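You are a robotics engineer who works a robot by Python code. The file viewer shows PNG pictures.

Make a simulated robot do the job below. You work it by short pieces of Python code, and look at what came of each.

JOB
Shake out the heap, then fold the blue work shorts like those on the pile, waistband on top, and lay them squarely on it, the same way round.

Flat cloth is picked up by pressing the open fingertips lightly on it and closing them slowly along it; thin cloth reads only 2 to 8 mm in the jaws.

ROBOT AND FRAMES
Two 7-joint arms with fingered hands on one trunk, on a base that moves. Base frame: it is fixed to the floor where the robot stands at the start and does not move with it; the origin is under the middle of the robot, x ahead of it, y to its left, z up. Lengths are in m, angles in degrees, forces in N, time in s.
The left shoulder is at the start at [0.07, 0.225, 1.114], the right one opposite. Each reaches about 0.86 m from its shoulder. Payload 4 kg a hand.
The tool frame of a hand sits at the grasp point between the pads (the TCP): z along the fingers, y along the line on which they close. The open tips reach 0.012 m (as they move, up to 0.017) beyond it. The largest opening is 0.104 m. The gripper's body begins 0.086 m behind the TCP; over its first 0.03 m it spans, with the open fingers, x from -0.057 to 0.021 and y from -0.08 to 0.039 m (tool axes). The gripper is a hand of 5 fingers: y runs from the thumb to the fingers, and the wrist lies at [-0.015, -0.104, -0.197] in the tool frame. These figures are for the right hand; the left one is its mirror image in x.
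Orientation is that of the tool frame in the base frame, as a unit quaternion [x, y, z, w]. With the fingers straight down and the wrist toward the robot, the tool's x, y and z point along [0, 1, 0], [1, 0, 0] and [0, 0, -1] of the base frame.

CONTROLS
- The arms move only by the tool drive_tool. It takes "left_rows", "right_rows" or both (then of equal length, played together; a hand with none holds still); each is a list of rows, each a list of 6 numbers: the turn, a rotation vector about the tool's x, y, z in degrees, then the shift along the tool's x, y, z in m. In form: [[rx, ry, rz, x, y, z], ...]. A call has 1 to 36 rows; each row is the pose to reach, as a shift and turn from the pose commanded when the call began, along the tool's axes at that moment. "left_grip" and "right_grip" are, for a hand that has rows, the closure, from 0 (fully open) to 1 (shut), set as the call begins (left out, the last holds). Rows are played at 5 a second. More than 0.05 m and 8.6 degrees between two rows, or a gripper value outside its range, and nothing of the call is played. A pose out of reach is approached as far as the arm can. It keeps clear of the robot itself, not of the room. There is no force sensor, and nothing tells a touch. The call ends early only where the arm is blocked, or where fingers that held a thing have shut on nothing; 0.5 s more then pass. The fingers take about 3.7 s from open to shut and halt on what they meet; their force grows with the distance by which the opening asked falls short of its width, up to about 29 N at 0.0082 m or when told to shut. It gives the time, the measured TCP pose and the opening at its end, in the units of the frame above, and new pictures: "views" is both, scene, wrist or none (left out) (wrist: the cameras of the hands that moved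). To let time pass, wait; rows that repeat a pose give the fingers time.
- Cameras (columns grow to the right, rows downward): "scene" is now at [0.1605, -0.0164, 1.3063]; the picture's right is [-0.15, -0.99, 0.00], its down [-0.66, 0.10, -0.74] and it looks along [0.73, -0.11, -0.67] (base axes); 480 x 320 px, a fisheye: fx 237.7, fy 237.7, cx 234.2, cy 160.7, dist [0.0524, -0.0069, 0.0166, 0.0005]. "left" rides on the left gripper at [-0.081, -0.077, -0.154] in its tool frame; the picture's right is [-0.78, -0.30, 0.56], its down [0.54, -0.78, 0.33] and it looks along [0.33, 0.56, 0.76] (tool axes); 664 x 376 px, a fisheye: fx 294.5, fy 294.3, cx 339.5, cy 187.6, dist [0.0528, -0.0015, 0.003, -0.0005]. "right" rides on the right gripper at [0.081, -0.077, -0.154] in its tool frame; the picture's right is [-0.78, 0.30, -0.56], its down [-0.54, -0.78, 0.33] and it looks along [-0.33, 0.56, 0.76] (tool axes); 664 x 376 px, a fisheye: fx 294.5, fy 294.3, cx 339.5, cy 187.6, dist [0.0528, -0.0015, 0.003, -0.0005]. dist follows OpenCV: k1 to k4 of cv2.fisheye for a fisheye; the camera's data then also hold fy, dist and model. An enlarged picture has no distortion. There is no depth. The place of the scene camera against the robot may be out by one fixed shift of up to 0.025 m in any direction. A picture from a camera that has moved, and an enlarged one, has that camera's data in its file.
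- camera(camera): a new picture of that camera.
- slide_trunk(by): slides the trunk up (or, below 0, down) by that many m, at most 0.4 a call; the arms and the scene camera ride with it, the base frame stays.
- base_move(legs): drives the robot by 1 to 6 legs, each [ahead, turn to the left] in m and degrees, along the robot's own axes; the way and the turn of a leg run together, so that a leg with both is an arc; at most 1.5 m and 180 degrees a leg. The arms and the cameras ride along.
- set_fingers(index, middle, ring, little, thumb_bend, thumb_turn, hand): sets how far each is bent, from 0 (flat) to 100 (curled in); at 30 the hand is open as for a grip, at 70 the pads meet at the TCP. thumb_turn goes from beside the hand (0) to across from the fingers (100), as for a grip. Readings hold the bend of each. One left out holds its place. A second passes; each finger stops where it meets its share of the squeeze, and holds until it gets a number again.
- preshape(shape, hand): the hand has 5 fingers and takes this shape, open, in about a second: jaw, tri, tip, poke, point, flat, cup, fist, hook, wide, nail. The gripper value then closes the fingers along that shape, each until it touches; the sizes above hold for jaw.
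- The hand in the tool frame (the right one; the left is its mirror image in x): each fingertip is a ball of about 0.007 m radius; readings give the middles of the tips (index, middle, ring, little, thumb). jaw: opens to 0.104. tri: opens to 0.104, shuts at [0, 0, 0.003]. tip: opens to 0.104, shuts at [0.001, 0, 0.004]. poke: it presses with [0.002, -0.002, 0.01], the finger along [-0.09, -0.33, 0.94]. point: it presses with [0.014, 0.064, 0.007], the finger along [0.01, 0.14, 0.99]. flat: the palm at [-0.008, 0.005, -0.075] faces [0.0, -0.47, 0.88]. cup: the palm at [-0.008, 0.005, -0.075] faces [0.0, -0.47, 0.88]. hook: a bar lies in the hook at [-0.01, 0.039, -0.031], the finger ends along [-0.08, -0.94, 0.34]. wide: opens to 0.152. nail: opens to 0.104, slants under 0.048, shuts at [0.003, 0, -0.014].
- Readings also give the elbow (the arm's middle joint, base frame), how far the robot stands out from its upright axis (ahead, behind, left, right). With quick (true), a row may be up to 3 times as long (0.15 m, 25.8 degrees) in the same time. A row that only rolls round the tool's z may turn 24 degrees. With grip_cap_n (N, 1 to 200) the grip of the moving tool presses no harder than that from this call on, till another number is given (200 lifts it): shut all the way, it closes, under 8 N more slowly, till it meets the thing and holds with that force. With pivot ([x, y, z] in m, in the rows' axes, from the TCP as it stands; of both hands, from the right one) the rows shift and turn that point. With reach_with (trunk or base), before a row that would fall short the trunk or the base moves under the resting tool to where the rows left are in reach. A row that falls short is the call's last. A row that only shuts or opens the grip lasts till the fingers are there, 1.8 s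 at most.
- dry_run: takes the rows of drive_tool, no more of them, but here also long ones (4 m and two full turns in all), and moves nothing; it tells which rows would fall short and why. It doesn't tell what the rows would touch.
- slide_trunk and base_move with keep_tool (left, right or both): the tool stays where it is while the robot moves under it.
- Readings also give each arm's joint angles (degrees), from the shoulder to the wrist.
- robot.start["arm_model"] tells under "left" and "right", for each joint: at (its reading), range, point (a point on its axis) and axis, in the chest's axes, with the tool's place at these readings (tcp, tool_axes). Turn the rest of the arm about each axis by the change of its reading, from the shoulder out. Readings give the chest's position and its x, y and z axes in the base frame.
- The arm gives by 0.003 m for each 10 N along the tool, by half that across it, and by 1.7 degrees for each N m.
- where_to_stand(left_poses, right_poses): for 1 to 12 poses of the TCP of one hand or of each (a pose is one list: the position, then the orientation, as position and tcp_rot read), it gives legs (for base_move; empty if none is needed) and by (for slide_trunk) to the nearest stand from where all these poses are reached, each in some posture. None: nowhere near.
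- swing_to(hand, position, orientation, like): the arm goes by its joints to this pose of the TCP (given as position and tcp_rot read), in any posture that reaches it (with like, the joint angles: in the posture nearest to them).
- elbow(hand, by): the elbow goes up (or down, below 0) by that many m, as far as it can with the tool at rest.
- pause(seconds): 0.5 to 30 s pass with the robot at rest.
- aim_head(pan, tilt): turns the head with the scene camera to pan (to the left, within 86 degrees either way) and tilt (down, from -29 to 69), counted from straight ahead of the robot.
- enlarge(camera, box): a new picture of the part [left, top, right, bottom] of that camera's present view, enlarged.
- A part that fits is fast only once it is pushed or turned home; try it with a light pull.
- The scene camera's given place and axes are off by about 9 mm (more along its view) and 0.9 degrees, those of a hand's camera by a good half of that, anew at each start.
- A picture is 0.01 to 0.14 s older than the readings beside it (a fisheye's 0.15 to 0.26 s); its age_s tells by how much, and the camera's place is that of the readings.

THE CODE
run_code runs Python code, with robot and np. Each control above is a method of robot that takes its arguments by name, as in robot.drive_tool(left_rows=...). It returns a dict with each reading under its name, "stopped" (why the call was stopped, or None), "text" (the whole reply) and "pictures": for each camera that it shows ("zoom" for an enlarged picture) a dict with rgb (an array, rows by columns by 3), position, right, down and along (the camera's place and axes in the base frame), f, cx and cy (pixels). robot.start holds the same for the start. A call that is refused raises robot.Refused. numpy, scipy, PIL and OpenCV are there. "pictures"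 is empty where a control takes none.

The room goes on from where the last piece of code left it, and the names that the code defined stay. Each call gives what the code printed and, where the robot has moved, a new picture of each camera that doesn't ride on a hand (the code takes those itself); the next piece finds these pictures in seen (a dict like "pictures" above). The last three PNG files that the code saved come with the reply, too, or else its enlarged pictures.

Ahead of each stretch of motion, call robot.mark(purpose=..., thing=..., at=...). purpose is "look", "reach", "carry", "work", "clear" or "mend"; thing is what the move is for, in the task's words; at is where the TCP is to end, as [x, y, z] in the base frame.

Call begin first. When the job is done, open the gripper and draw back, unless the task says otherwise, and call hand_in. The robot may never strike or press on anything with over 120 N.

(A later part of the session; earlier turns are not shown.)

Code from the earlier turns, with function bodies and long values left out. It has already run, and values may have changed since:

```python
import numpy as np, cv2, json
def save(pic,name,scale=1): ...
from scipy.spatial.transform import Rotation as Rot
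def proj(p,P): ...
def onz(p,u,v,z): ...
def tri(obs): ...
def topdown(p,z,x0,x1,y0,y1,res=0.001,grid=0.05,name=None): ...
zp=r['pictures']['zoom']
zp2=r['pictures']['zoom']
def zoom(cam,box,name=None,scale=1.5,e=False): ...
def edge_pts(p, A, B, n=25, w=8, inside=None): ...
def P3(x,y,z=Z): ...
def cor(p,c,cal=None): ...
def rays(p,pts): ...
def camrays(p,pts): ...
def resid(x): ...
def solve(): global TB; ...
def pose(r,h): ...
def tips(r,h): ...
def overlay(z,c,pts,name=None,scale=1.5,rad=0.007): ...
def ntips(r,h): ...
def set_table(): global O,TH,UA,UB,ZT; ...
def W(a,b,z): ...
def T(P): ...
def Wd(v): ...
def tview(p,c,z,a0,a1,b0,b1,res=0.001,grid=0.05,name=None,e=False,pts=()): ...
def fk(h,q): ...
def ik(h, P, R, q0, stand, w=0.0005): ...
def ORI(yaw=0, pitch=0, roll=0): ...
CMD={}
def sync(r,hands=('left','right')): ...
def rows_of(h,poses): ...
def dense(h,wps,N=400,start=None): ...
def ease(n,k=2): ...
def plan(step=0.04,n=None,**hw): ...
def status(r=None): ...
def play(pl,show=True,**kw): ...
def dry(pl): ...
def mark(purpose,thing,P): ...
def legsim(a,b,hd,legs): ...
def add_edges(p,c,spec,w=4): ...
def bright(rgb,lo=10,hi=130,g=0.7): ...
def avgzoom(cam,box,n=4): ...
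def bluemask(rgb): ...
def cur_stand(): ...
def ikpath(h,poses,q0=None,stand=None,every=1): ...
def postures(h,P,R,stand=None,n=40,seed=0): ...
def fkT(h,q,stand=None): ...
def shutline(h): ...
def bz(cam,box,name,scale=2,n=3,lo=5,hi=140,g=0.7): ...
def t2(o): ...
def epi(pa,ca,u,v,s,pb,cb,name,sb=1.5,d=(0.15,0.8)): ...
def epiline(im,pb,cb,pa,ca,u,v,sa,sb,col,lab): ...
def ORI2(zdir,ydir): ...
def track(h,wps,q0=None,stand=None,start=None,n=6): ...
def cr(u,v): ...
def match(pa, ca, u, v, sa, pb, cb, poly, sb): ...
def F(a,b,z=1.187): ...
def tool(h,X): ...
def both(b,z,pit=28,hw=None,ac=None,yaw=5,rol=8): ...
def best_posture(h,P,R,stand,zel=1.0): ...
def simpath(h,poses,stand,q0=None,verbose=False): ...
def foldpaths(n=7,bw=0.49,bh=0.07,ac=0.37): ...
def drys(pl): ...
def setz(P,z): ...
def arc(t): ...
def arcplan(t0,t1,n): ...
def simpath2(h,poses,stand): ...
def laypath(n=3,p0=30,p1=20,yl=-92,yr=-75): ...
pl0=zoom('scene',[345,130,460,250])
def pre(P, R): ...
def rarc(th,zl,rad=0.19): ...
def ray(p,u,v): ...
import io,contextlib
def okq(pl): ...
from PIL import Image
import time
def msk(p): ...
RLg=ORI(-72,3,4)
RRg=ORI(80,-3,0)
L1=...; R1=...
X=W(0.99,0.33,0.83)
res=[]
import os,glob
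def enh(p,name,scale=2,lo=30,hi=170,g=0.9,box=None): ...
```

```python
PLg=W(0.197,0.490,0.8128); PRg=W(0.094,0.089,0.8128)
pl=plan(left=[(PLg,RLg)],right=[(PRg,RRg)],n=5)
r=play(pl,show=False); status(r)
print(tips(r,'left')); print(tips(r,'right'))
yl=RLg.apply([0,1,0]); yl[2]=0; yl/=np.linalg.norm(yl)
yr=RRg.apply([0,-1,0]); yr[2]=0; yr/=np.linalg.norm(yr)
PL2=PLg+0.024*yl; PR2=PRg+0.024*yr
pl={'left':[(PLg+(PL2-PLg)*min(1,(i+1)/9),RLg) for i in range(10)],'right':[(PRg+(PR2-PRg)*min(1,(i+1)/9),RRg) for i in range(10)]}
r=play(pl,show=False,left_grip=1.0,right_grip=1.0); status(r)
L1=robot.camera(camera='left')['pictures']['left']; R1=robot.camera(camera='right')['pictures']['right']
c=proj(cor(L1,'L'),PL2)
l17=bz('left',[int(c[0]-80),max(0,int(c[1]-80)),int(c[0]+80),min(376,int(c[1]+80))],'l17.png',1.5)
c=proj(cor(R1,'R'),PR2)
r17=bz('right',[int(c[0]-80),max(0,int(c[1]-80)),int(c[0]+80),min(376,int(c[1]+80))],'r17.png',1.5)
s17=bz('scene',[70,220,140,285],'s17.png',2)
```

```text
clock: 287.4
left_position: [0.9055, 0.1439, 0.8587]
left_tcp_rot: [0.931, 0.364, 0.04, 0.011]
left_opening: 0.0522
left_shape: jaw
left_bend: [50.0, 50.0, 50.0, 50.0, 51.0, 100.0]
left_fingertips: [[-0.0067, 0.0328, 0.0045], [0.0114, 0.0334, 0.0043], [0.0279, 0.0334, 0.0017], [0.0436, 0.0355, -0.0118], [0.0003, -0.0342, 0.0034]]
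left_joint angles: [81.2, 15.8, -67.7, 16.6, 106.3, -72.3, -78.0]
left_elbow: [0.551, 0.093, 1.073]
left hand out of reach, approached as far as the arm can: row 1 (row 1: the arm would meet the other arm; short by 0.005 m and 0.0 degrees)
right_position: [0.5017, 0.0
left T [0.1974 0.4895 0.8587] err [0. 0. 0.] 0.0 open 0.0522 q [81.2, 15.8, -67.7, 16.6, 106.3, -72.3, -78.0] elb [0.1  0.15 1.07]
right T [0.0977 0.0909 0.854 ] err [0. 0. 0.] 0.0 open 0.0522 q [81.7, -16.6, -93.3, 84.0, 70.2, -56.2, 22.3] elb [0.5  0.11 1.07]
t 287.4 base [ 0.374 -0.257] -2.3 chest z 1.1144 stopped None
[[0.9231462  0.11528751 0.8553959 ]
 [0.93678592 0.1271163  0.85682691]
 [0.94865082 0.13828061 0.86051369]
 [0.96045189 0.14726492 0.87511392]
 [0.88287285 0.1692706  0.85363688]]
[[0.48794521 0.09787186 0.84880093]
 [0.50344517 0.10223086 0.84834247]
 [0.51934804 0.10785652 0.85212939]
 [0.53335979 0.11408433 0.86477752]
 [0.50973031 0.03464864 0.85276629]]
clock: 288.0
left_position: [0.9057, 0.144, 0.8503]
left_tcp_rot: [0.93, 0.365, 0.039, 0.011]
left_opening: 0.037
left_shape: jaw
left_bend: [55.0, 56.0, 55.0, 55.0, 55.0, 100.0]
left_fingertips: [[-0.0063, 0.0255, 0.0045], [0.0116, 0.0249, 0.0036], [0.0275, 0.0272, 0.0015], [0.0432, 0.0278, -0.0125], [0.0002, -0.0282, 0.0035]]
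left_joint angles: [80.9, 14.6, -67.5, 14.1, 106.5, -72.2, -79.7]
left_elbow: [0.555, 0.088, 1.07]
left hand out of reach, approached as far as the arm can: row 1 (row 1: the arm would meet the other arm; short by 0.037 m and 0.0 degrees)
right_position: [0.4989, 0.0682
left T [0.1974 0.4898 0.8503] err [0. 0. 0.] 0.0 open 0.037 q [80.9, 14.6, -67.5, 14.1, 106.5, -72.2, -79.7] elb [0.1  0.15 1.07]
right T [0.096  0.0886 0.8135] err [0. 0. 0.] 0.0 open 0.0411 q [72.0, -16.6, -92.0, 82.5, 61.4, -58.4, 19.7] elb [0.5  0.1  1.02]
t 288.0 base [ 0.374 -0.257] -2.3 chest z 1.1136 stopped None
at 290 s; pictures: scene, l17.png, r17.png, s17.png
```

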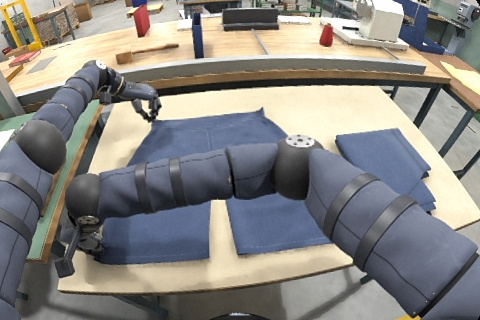

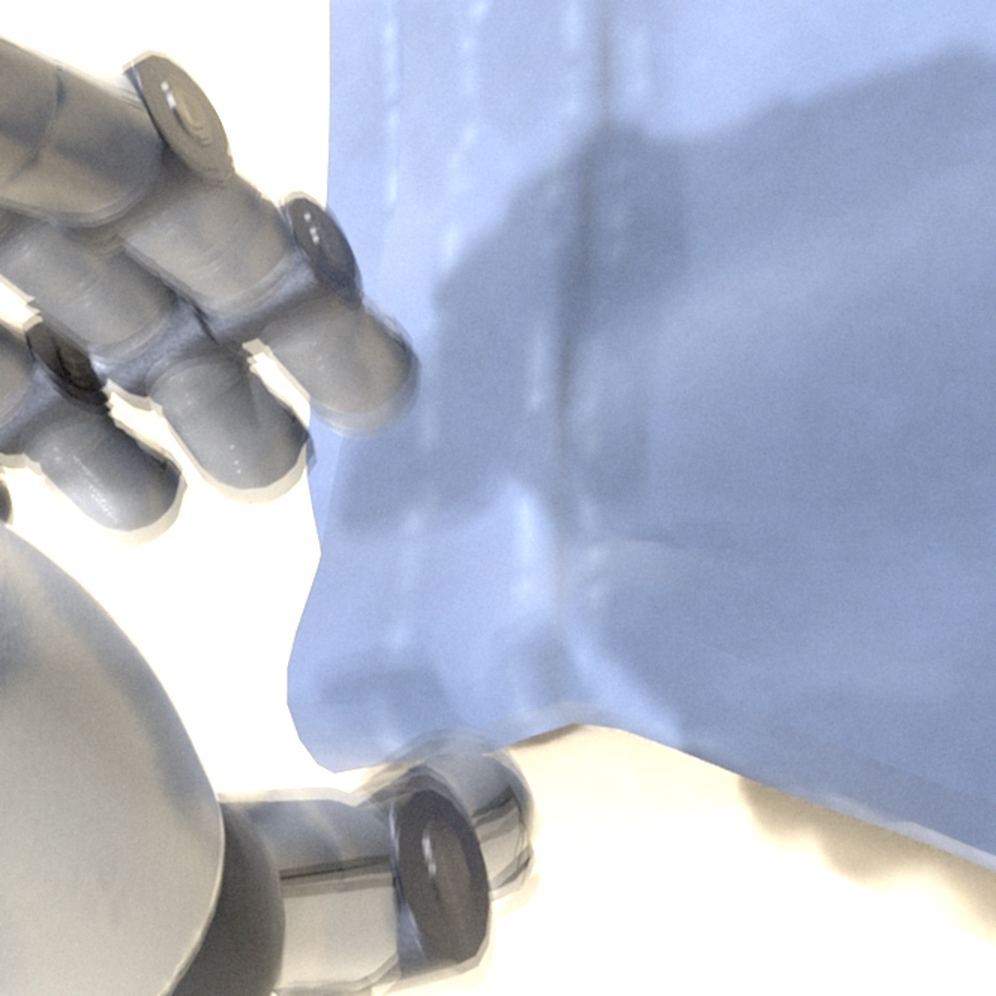

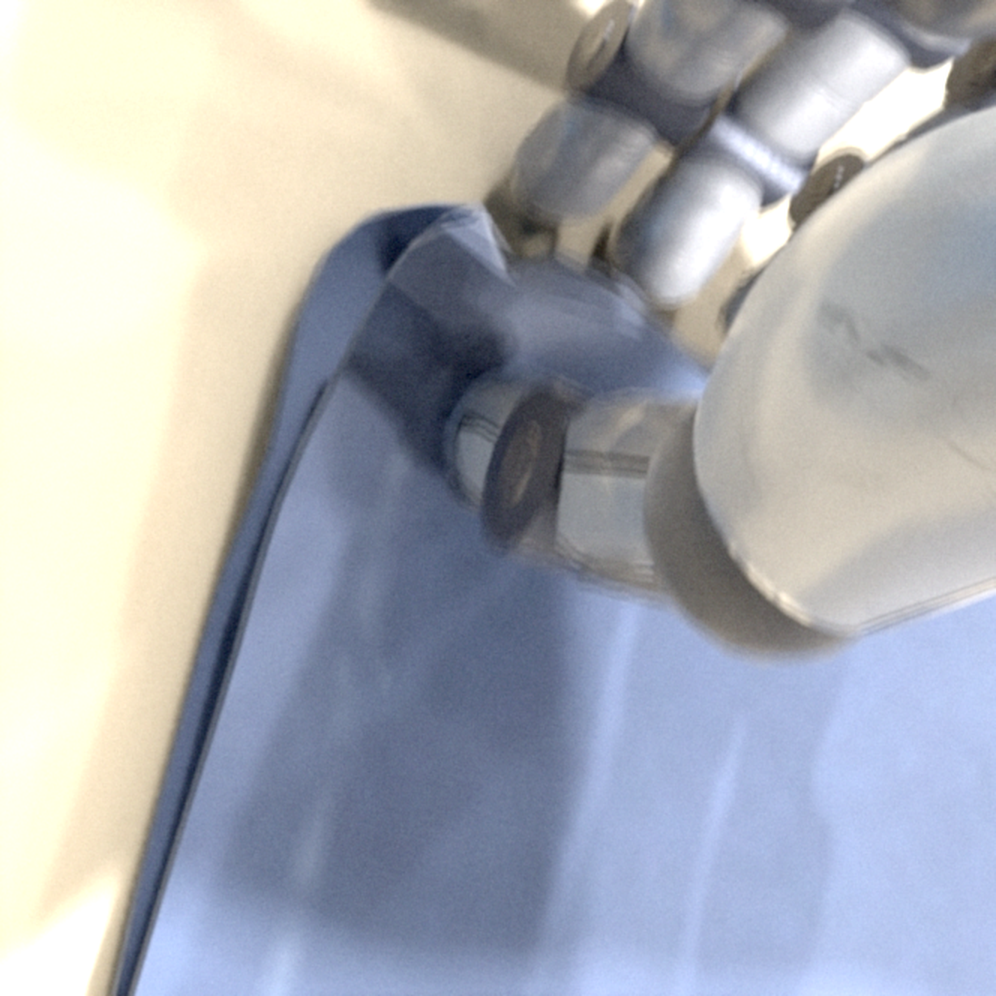

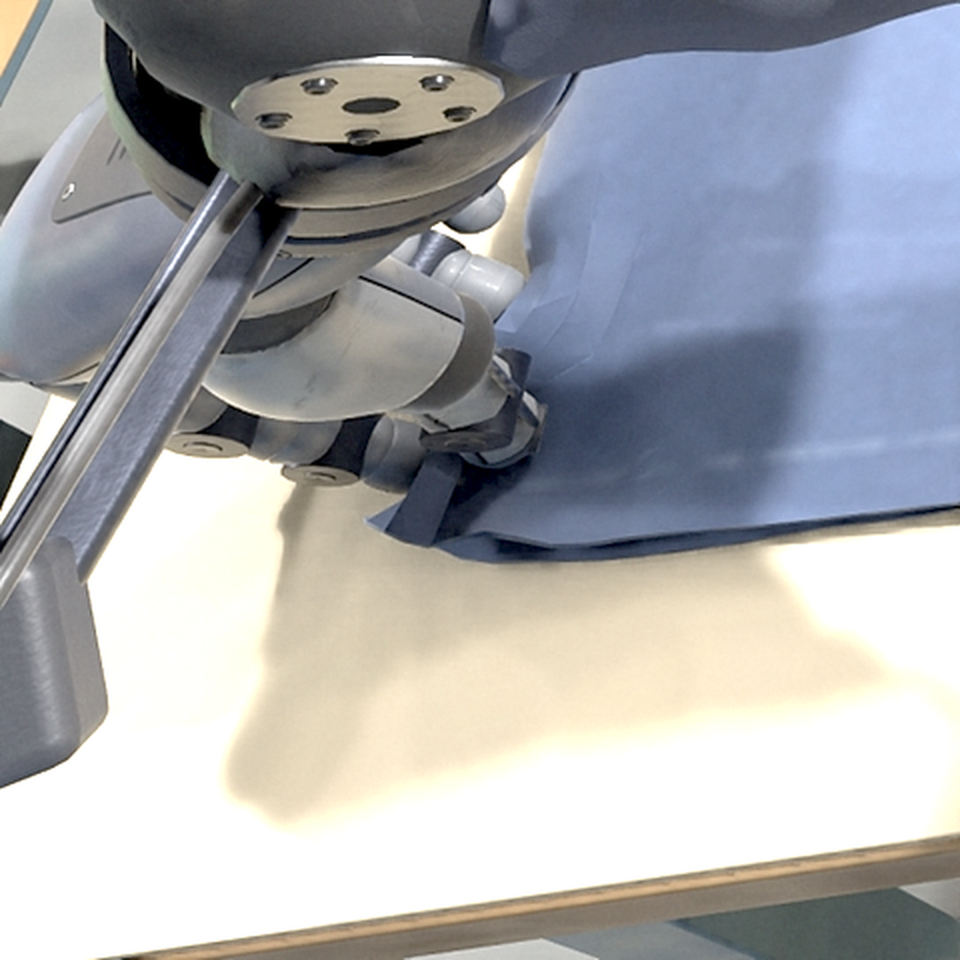

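```python
time.sleep(2)
R1=robot.camera(camera='right')['pictures']['right']
c=proj(cor(R1,'R'),CMD['right'][0])
r17=bz('right',[int(c[0]-70),max(0,int(c[1]-70)),int(c[0]+70),min(376,int(c[1]+70))],'r17.png',1.5)
s17=bz('scene',[85,230,125,275],'s17.png',2)
print({h:(T(CMD[h][0]).round(4)) for h in CMD})
for ori in ((-72,3,4),(-72,10,4),(-65,6,4),(-60,6,0),(-72,8,-4),(-72,14,0),(-55,5,0)):
    print(ori,okq(plan(left=[(PLg,ORI(*ori))],n=6)))
```

```text
{'left': array([0.1974, 0.4898, 0.8503]), 'right': array([0.096 , 0.0886, 0.8135])}
(-72, 3, 4) row 5: the arm is stretched; short by 0.007 m and 0.0 degrees; the last pose is in reach w
(-72, 10, 4) OK
(-65, 6, 4) OK
(-60, 6, 0) OK
(-72, 8, -4) row 2: joint 4 at its end 
(-72, 14, 0) row 3: the arm is stretched; short by 0.01 m and 3.0 degrees; the last pose is in reach wi
(-55, 5, 0) OK
at 290 s; pictures: scene, r17.png, s17.png
```

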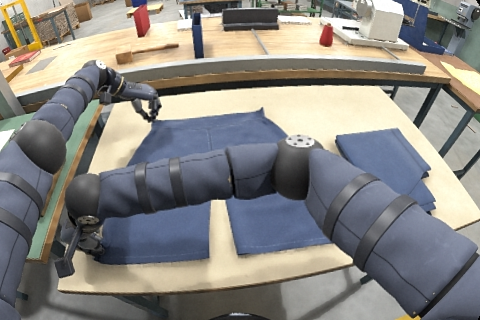

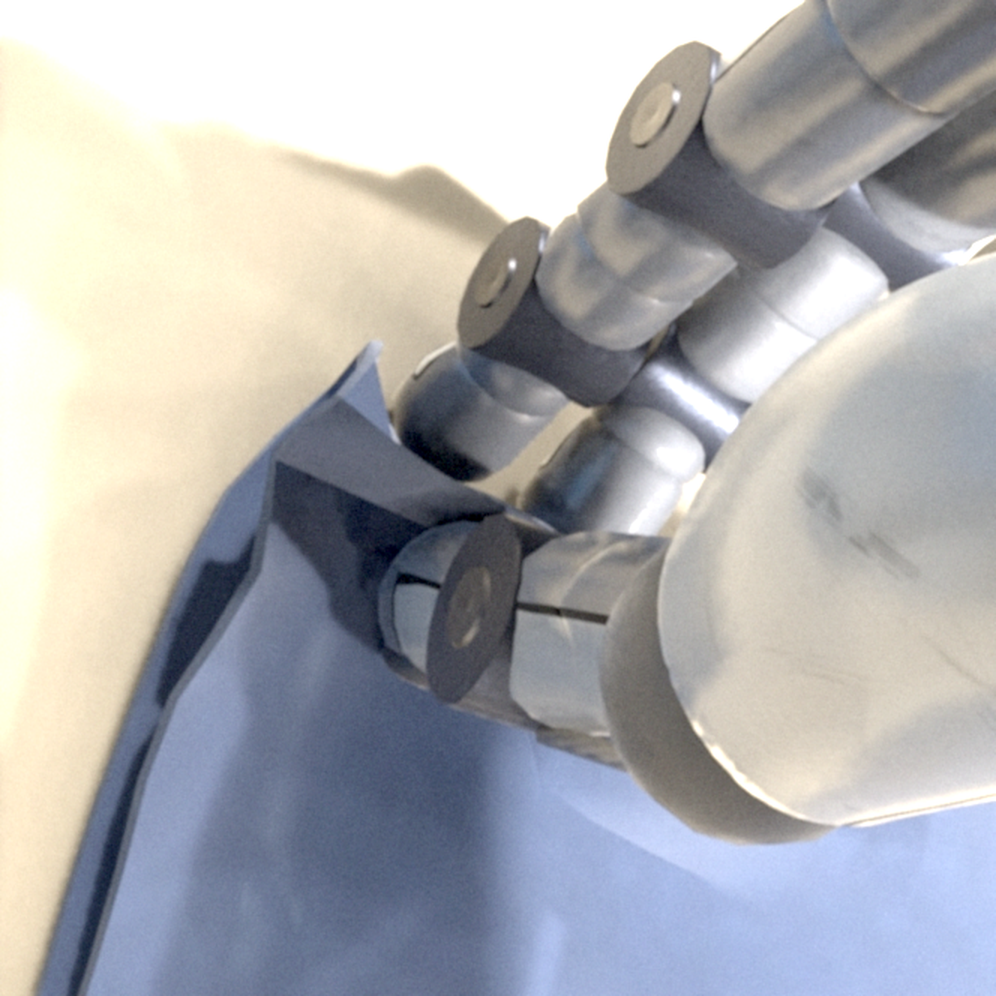

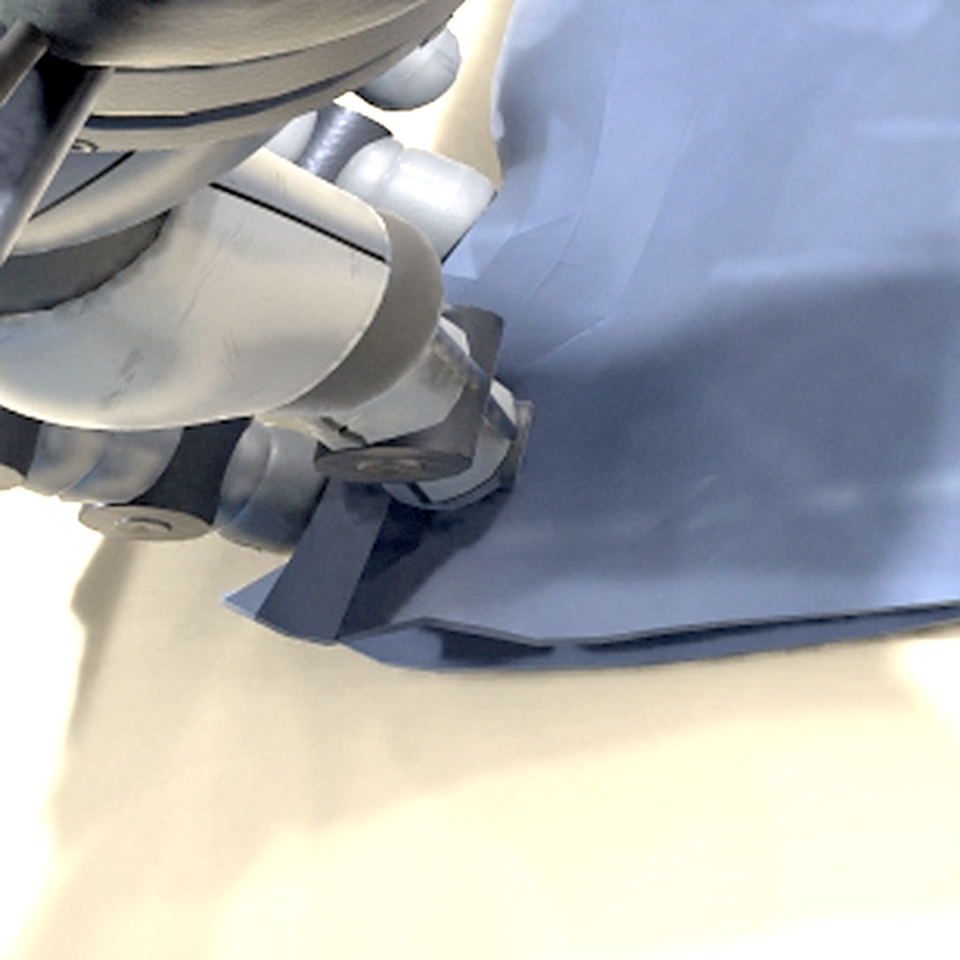

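```python
t2([(r17,'R',378,343,1.5),(s17,'S',224,601,2)])
seamS=[(224,601),(260,577),(295,555),(330,482),(445,262),(497,190)]
for (u,v) in [(395,440),(440,472),(505,508),(550,530)]:
    X=match(r17,'R',u,v,1.5,s17,'S',seamS,2); print('   tool',tool('right',X).round(4))
print('thumb joint pin'); X=t2([(r17,'R',470,605,1.5),(s17,'S',392,465,2)]); 
r=robot.camera(camera='right'); 
```

```text
[0.085 0.074 0.807] [0.0008, 0.0008]
(395, 440) [0.096 0.076 0.812] 0.0002 (297, 550)
   tool [ 0.012 -0.002  0.002]
(440, 472) [0.098 0.081 0.814] 0.0002 (319, 505)
   tool [ 0.007 -0.003 -0.   ]
(505, 508) [0.097 0.092 0.81 ] 0.0002 (358, 429)
   tool [-0.003 -0.     0.004]
(550, 530) [0.096 0.1   0.806] 0.0002 (386, 376)
   tool [-0.011  0.002  0.008]
thumb joint pin
[0.113 0.079 0.828] [0.0003, 0.0003]
at 290 s; pictures: none, as the robot has not moved
```

```python
def chain(oriL,verbose=False):
    RLg=ORI(*oriL); RRg=ORI(80,-3,0)
    PLg=W(0.197,0.490,0.8128); PRg=W(0.102,0.089,0.8128)
    yl=RLg.apply([0,1,0]); yl[2]=0; yl/=np.linalg.norm(yl)
    yr=RRg.apply([0,-1,0]); yr[2]=0; yr/=np.linalg.norm(yr)
    PL2=PLg+0.024*yl; PR2=PRg+0.021*yr
    Lw=[(setz(PLg,0.84),RLg),(PLg,RLg),(PL2,RLg),(W(0.30,0.495,0.885),ORI(oriL[0],5,6)),(W(0.378,0.495,0.94),ORI(oriL[0],7,9)),(W(0.45,0.495,0.89),ORI(oriL[0],8,12)),(W(0.522,0.495,0.83),ORI(oriL[0],10,15))]
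    Rw=[(setz(PRg,0.823),RRg),(PRg,RRg),(PR2,RRg),(W(0.26,0.085,0.935),ORI(81,8,0)),(W(0.405,0.082,1.04),ORI(82,20,0)),(W(0.52,0.082,0.94),ORI(82,20,0)),(W(0.63,0.082,0.833),ORI(82,20,0))]
    pl={'left':[],'right':[]}
    for h,ws in (('left',Lw),('right',Rw)):
        p0,r0=CMD[h]
        for (p,rr) in ws:
            for t in (0.25,0.5,0.75,1.0):
                pl[h].append((p0+(p-p0)*t, r0*Rot.from_rotvec((r0.inv()*rr).as_rotvec()*t)))
            p0,r0=p,rr
    with contextlib.redirect_stdout(io.StringIO()):
        r=dry(pl)
    return r['text'][:260].replace('\n',' ')
from scipy.spatial.transform import Rotation as Rot
for o in ((-72,3,4),(-68,4,4),(-65,4,4),(-65,4,8),(-62,4,4),(-58,4,2)):
    print(o,chain(o))
```

```text
(-72, 3, 4) left hand would fall short: row 7, 8, 9, 10, 11, 12, 27, 28 (row 7: the arm is stretched; short by 0.007 m and 0.0 degrees; no clear posture reaches the last pose from here; it does with the base 0.1 m ahead and 0.0 to the left; with reach_with the robot looks
(-68, 4, 4) left hand would fall short: row 28 (row 28: the arm is stretched; short by 0.023 m and 1.0 degrees; the last pose is in reach with the trunk moved by -0.1 m; with reach_with the robot looks for a place from which the rows are in reach) left fingertips at the l
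(-65, 4, 4) left hand would fall short: row 28 (row 28: the arm is stretched; short by 0.011 m and 0.0 degrees; the last pose is in reach with the trunk moved by -0.1 m; with reach_with the robot looks for a place from which the rows are in reach) left fingertips at the l
(-65, 4, 8) left hand would fall short: row 28 (row 28: the arm is stretched; short by 0.011 m and 0.0 degrees; the last pose is in reach with the trunk moved by -0.1 m; with reach_with the robot looks for a place from which the rows are in reach) left fingertips at the l
(-62, 4, 4) every row is in reach left fingertips at the last pose, as now bent (base frame): [[1.047, -0.155, 0.826], [1.055, -0.141, 0.83], [1.065, -0.129, 0.838], [1.071, -0.12, 0.854], [1.044, -0.146, 0.827]] right fingertips at the last pose, as now bent (base frame)
(-58, 4, 2) every row is in reach left fingertips at the last pose, as now bent (base frame): [[1.047, -0.155, 0.826], [1.055, -0.14, 0.83], [1.064, -0.128, 0.838], [1.069, -0.118, 0.854], [1.043, -0.146, 0.827]] right fingertips at the last pose, as now bent (base frame)
at 290 s; pictures: scene
```

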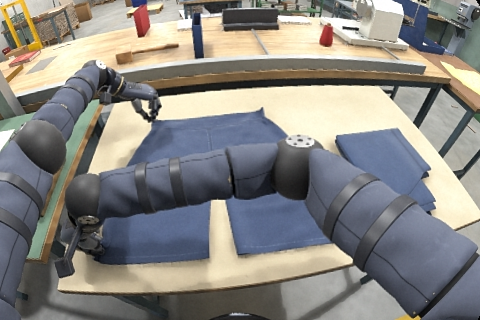

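```python
def safe(pl,**kw):
    o=okq(pl)
    if o!='OK': raise RuntimeError('dry: '+o)
    with contextlib.redirect_stdout(io.StringIO()):
        r=play(pl,show=False,**kw)
    status(r)
    if r['stopped'] or 'out of reach' in r['text']: 
        print(r['text']); raise RuntimeError('short')
    return r
RLg=ORI(-65,4,4); PLg=W(0.197,0.489,0.8130); PRg=W(0.102,0.089,0.8128)
mark('mend','left side seam of the blue work shorts',PRg)
PRc=CMD['right'][0]; PLc=CMD['left'][0]
pl=plan(left=[(setz(PLg,0.842),RLg)],right=[(setz(PRg,0.820),RRg)],n=7)
pl['right']=[(setz(PRc+(PRg-PRc)*(i+1)/7,min(0.820,0.8135+0.0035*i)),RRg) for i in range(7)]
r=safe(pl,left_grip=0.5,right_grip=0.5)
pl=plan(left=[(PLg,RLg)],right=[(PRg,RRg)],n=4)
r=safe(pl)
for h in ('left','right'): print(np.array([T(x) for x in tips(r,h)]).round(4))
L1=robot.camera(camera='left')['pictures']['left']; R1=robot.camera(camera='right')['pictures']['right']
c=proj(cor(L1,'L'),PLg)
l17=bz('left',[int(c[0]-80),max(0,int(c[1]-80)),int(c[0]+80),min(376,int(c[1]+80))],'l17.png',1.5)
c=proj(cor(R1,'R'),PRg)
r17=bz('right',[int(c[0]-80),max(0,int(c[1]-80)),int(c[0]+80),min(376,int(c[1]+80))],'r17.png',1.5)
```

```text
left T [0.1968 0.4889 0.8414] err [-0.0002 -0.0001 -0.0006] 0.4 open 0.0511 q [77.4, 23.8, -72.3, 33.3, 107.8, -62.2, -65.4] elb [0.05 0.13 1.05]
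right T [0.1028 0.0891 0.8186] err [ 0.0008  0.0001 -0.0014] 0.2 open 0.0529 q [72.5, -15.5, -91.4, 83.9, 62.3, -59.0, 19.6] elb [0.51 0.11 1.02]
t 291.6 base [ 0.374 -0.257] -2.3 chest z 1.1139 stopped None
left T [0.1968 0.4889 0.8148] err [-0.0002 -0.0001  0.0018] 0.3 open 0.0511 q [75.2, 21.7, -71.0, 29.1, 107.8, -61.2, -69.1] elb [0.06 0.13 1.04]
right T [0.1017 0.0886 0.8137] err [-0.0003 -0.0004  0.0009] 0.4 open 0.0525 q [71.8, -15.5, -91.9, 83.5, 61.6, -58.4, 19.6] elb [0.51 0.1  1.02]
t 292.8 base [ 0.374 -0.257] -2.3 chest z 1.1141 stopped None
[[0.2292 0.4974 0.8134]
 [0.2224 0.513  0.8141]
 [0.2157 0.5283 0.8192]
 [0.211  0.541  0.8329]
 [0.1652 0.4756 0.8102]]
[[0.0685 0.0889 0.807 ]
 [0.0706 0.1052 0.8094]
 [0.0739 0.1216 0.8116]
 [0.0728 0.1358 0.8234]
 [0.1355 0.0828 0.8123]]
at 293 s; pictures: scene, l17.png, r17.png
```

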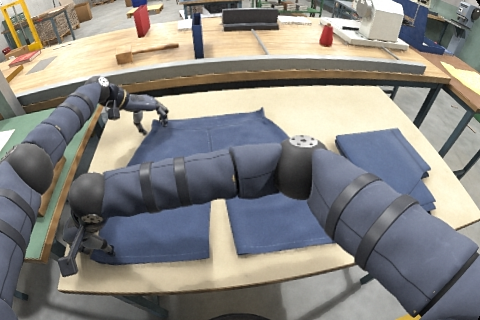

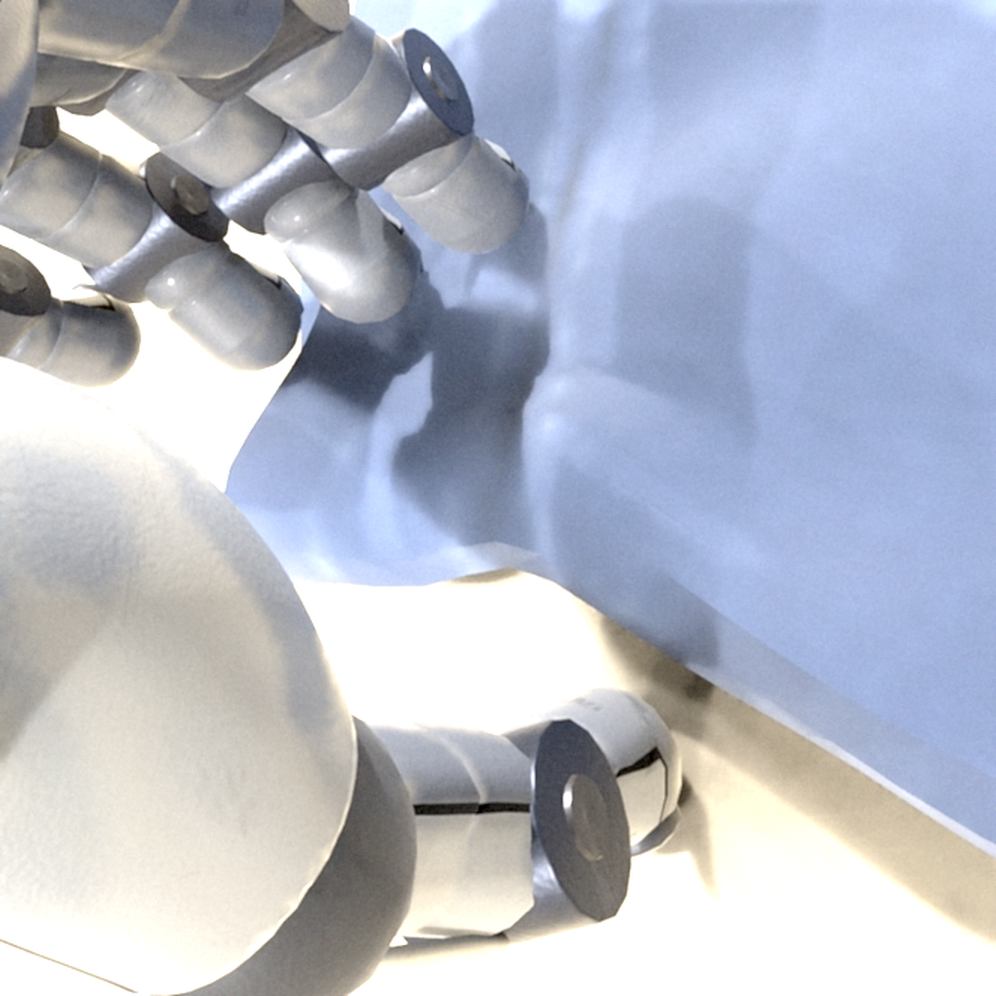

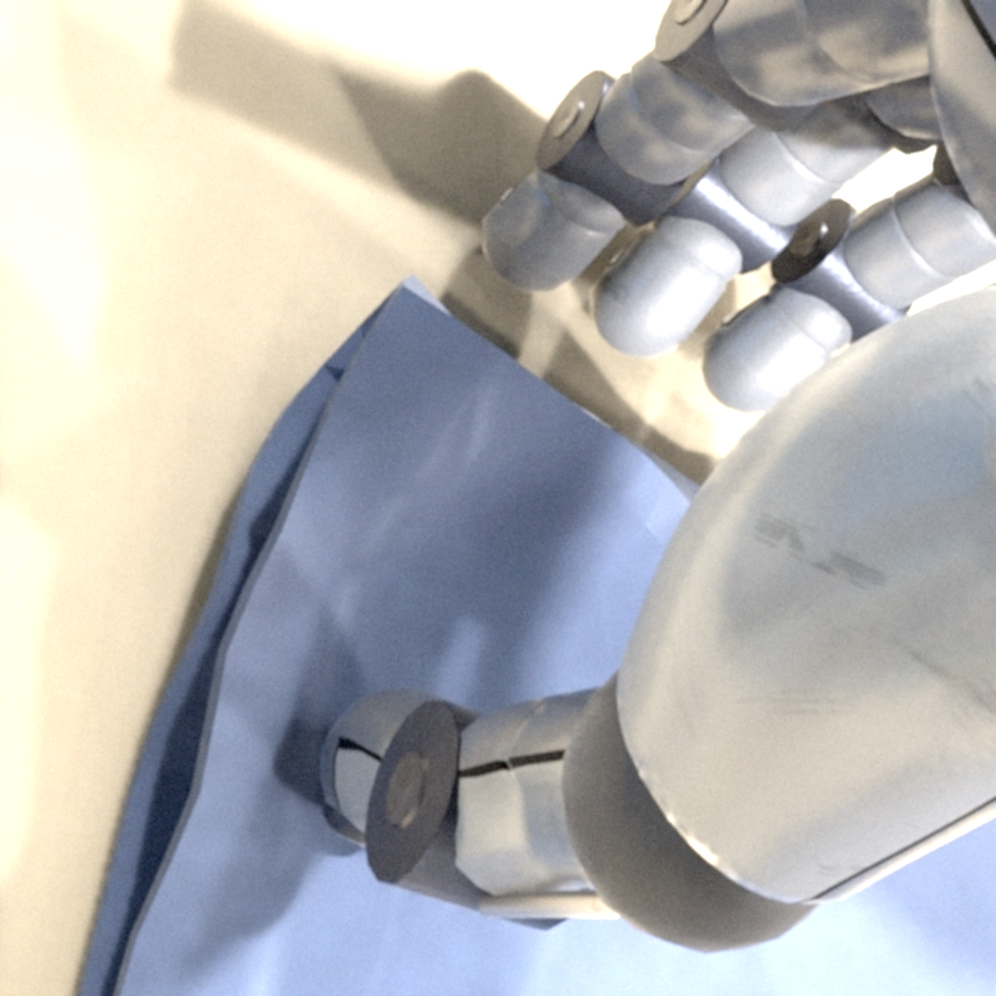

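```python
RL2=ORI(-65,2,4)
yl=RL2.apply([0,1,0]); yl[2]=0; yl/=np.linalg.norm(yl)
yr=RRg.apply([0,-1,0]); yr[2]=0; yr/=np.linalg.norm(yr)
PL1=setz(PLg,0.8125); PL2=PL1+0.024*yl; PR2=PRg+0.022*yr
pl={'left':[(PL1+(PL2-PL1)*min(1,(i+1)/9),RL2) for i in range(11)],'right':[(PRg+(PR2-PRg)*min(1,(i+1)/9),RRg) for i in range(11)]}
mark('work','left side seam of the blue work shorts',PR2)
r=safe(pl,left_grip=1.0,right_grip=1.0)
L1=robot.camera(camera='left')['pictures']['left']; R1=robot.camera(camera='right')['pictures']['right']
c=proj(cor(L1,'L'),PL2)
l17=bz('left',[int(c[0]-70),max(0,int(c[1]-70)),int(c[0]+70),min(376,int(c[1]+70))],'l17.png',1.5)
c=proj(cor(R1,'R'),PR2)
r17=bz('right',[int(c[0]-70),max(0,int(c[1]-70)),int(c[0]+70),min(376,int(c[1]+70))],'r17.png',1.5)
s17=bz('scene',[90,230,135,275],'s17.png',2)
```

```text
left T [0.2189 0.499  0.8142] err [ 0.0002 -0.0001  0.0017] 0.5 open 0.0 q [77.8, 13.0, -70.8, 15.8, 106.9, -63.1, -72.9] elb [0.11 0.15 1.05]
right T [0.1242 0.0847 0.8135] err [ 0.0005 -0.0004  0.0007] 0.2 open 0.0 q [71.9, -11.8, -92.0, 88.9, 60.7, -59.4, 21.3] elb [0.53 0.11 1.01]
t 295.5 base [ 0.374 -0.257] -2.3 chest z 1.1139 stopped None
at 296 s; pictures: scene, l17.png, r17.png, s17.png
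```

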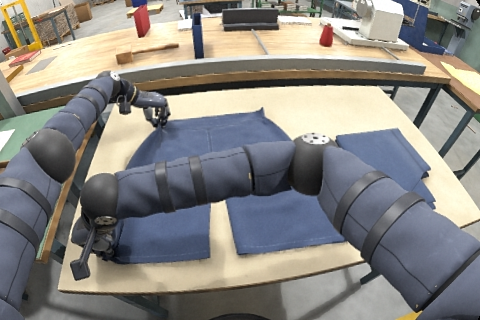

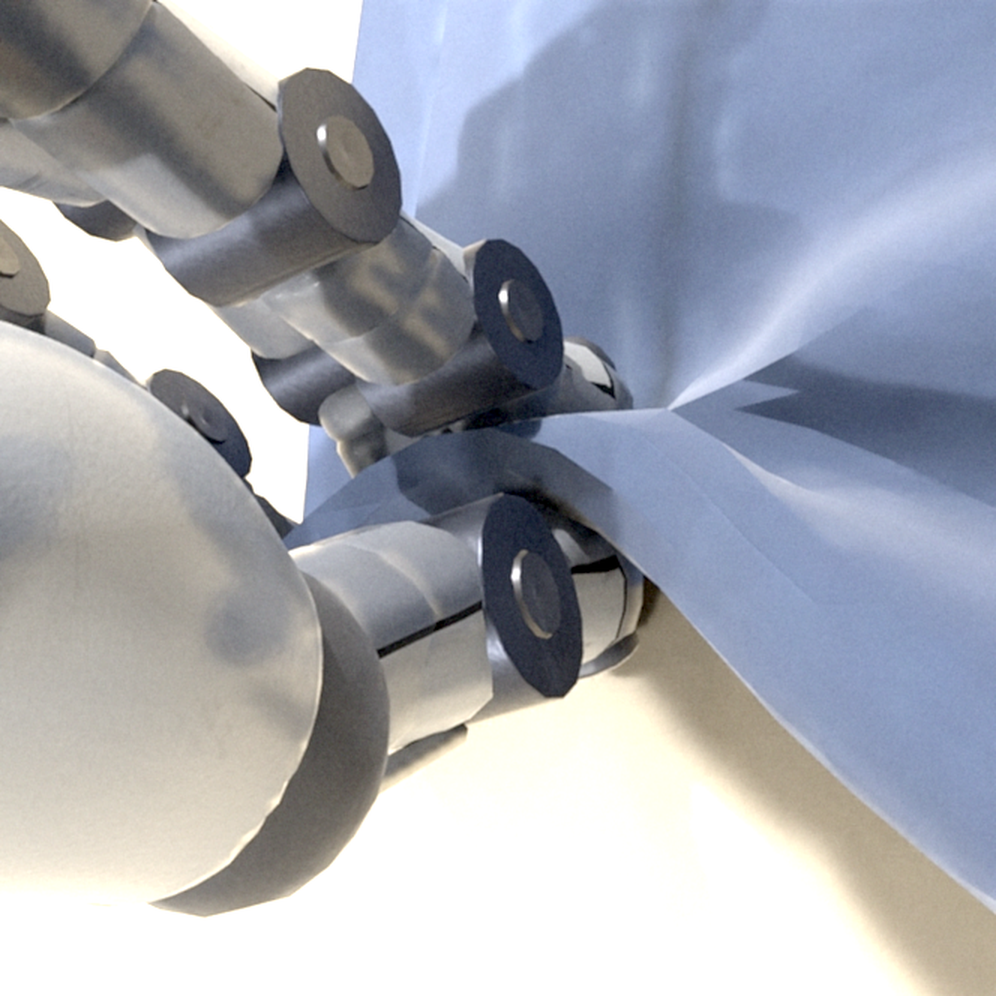

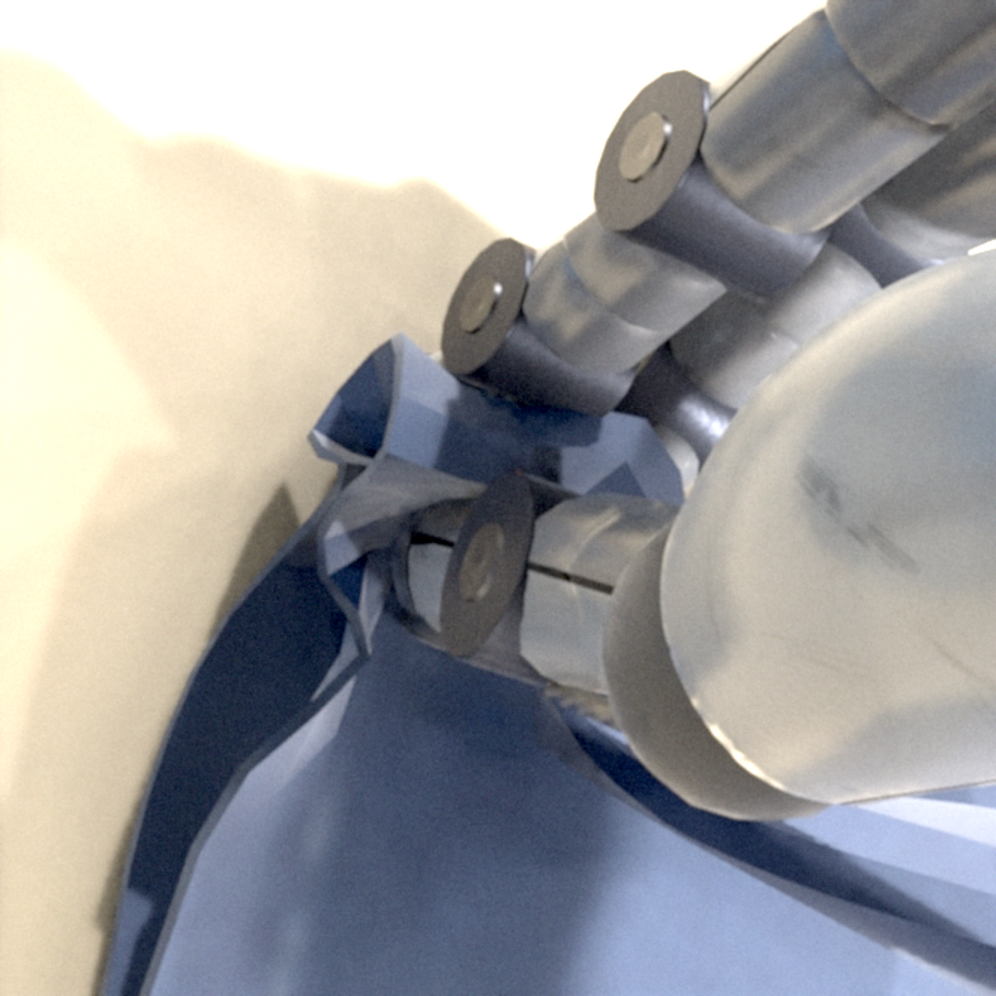

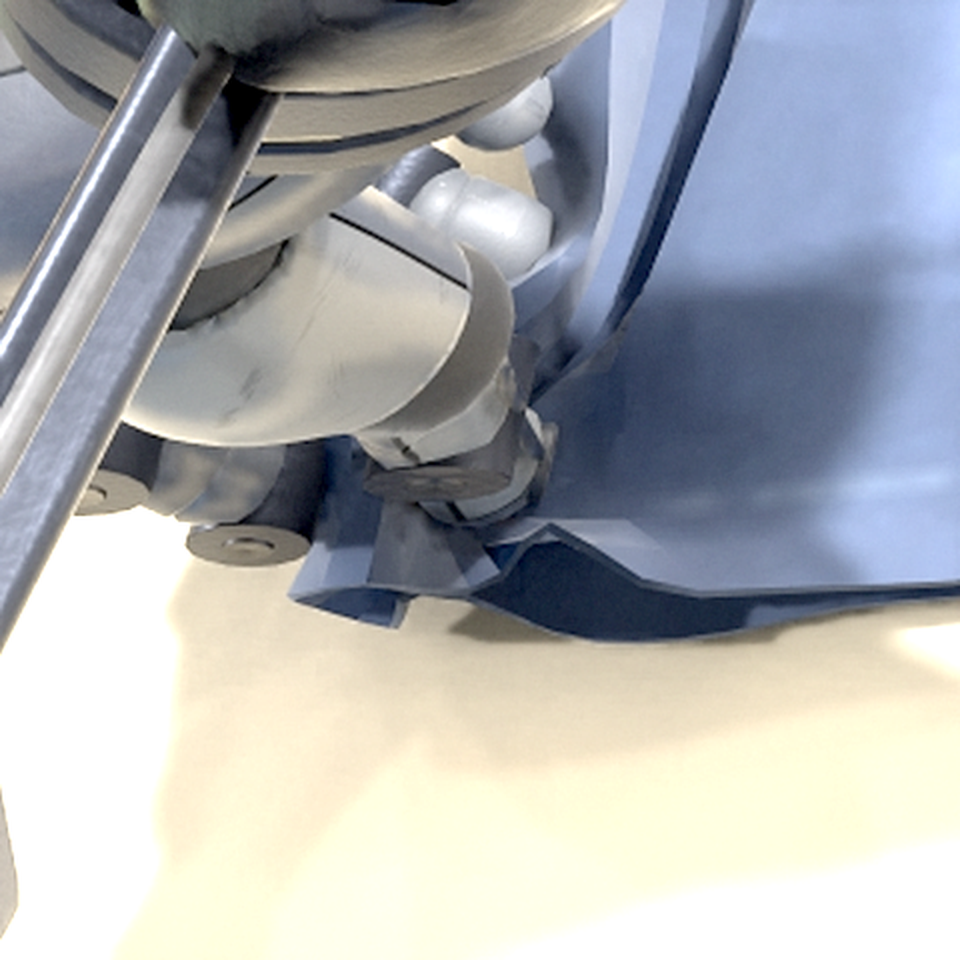

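```python
Lw=[(W(0.292,0.498,0.885),ORI(-65,5,6)),(W(0.376,0.497,0.938),ORI(-65,7,9))]
Rw=[(W(0.255,0.084,0.935),ORI(81,8,0)),(W(0.402,0.083,1.035),ORI(82,20,0))]
pl=plan(left=Lw,right=Rw,n=15)
mark('work','left half of the blue work shorts',Rw[-1][0])
r=safe(pl)
time.sleep(1)
S0=robot.camera(camera='scene')['pictures']['scene']; L0=robot.camera(camera='left')['pictures']['left']; R0=robot.camera(camera='right')['pictures']['right']
save(S0,'s0.png',2); save(L0,'l0.png',1.5); save(R0,'r0.png',1.5)
```

```text
left T [0.3768 0.4966 0.9384] err [ 0.0008 -0.0004  0.0004] 0.3 open 0.0 q [86.1, 10.4, -76.3, 39.5, 98.3, -55.1, -42.8] elb [0.13 0.15 1.1 ]
right T [0.4022 0.0831 1.0349] err [ 0.0002  0.0001 -0.0001] 0.2 open 0.0 q [76.4, 49.5, -58.9, 135.0, 98.6, -53.7, -0.2] elb [0.85 0.02 1.07]
t 299.1 base [ 0.374 -0.257] -2.3 chest z 1.1151 stopped None
at 300 s; pictures: scene, s0.png, l0.png, r0.png
```

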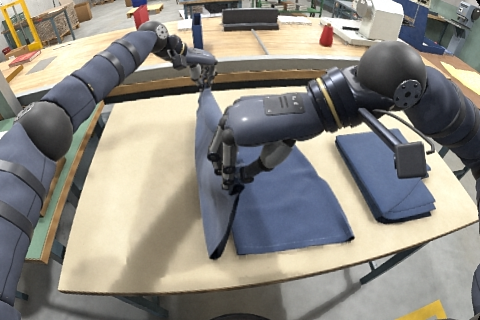

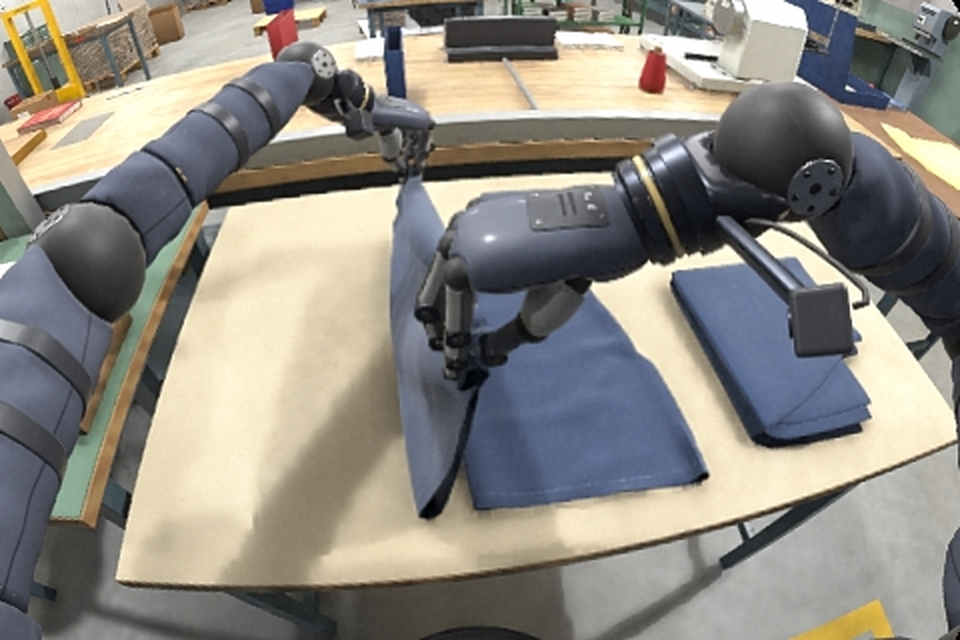

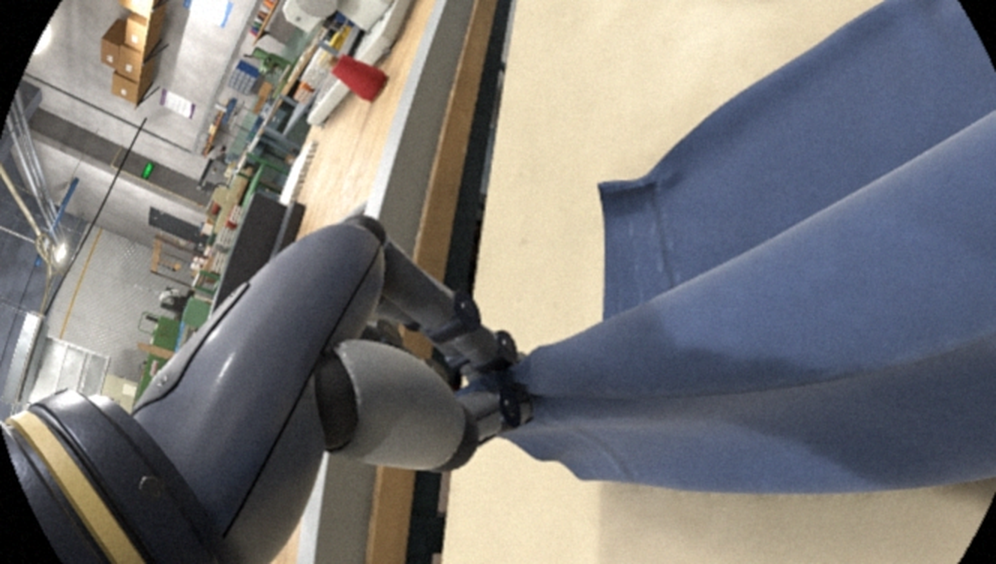

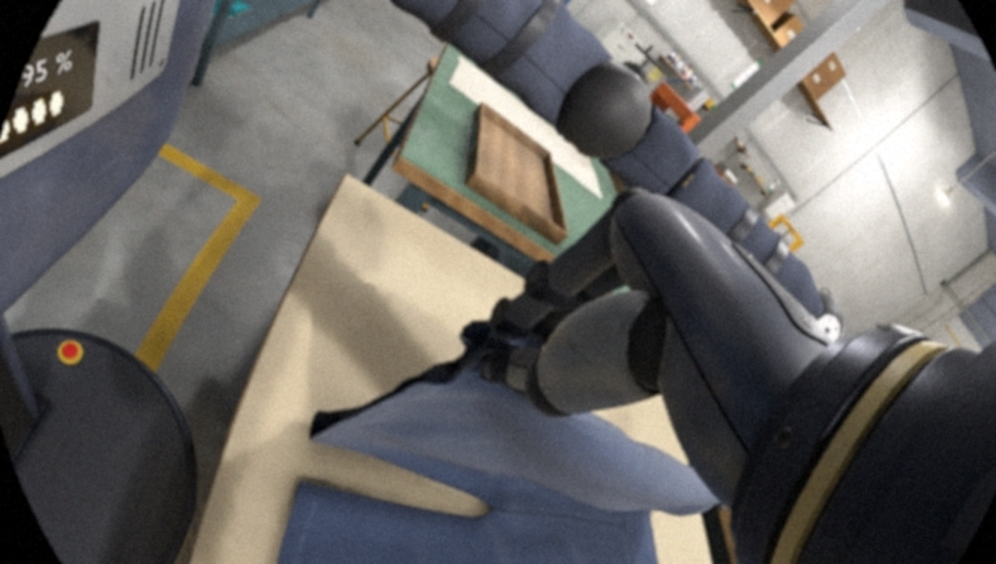

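```python
Lw=[(W(0.412,0.497,0.922),ORI(-64,8,10)),(W(0.505,0.497,0.846),ORI(-62,8,15))]
Rw=[(W(0.466,0.081,1.031),ORI(82,20,0)),(W(0.612,0.080,0.857),ORI(82,20,0))]
pl={'left':[],'right':[]}
for h,ws in (('left',Lw),('right',Rw)):
    p0,r0=CMD[h]
    for (p,rr),ts in zip(ws,([0.15,0.45,0.75,1.0],[0.11,0.23,0.35,0.47,0.59,0.71,0.82,0.91,0.97,1.0])):
        for t in ts:
            pl[h].append((p0+(p-p0)*t, r0*Rot.from_rotvec((r0.inv()*rr).as_rotvec()*t)))
        p0,r0=p,rr
mark('work','left half of the blue work shorts',Rw[-1][0])
r=safe(pl)
time.sleep(1)
zz=zoom('scene',[170,70,390,290])
tview(zz,'S',0.808,0.3,0.8,-0.02,0.62,res=0.0007,name='tv.png')
L0=robot.camera(camera='left')['pictures']['left']; R0=robot.camera(camera='right')['pictures']['right']
save(L0,'l0.png',1.5); save(R0,'r0.png',1.5)
```

```text
left T [0.5059 0.4964 0.8461] err [ 0.0009 -0.0006  0.0001] 0.4 open 0.0 q [79.8, -13.3, -79.9, 15.8, 92.5, -38.7, -43.6] elb [0.26 0.13 1.06]
right T [0.6126 0.0799 0.8572] err [ 0.0006 -0.0001  0.0002] 0.2 open 0.0 q [38.8, 87.4, -59.4, 123.5, 135.8, -45.9, -80.1] elb [ 0.93 -0.18  1.1 ]
t 303.4 base [ 0.374 -0.257] -2.3 chest z 1.1145 stopped None
at 304 s; pictures: scene, tv.png, l0.png, r0.png
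```

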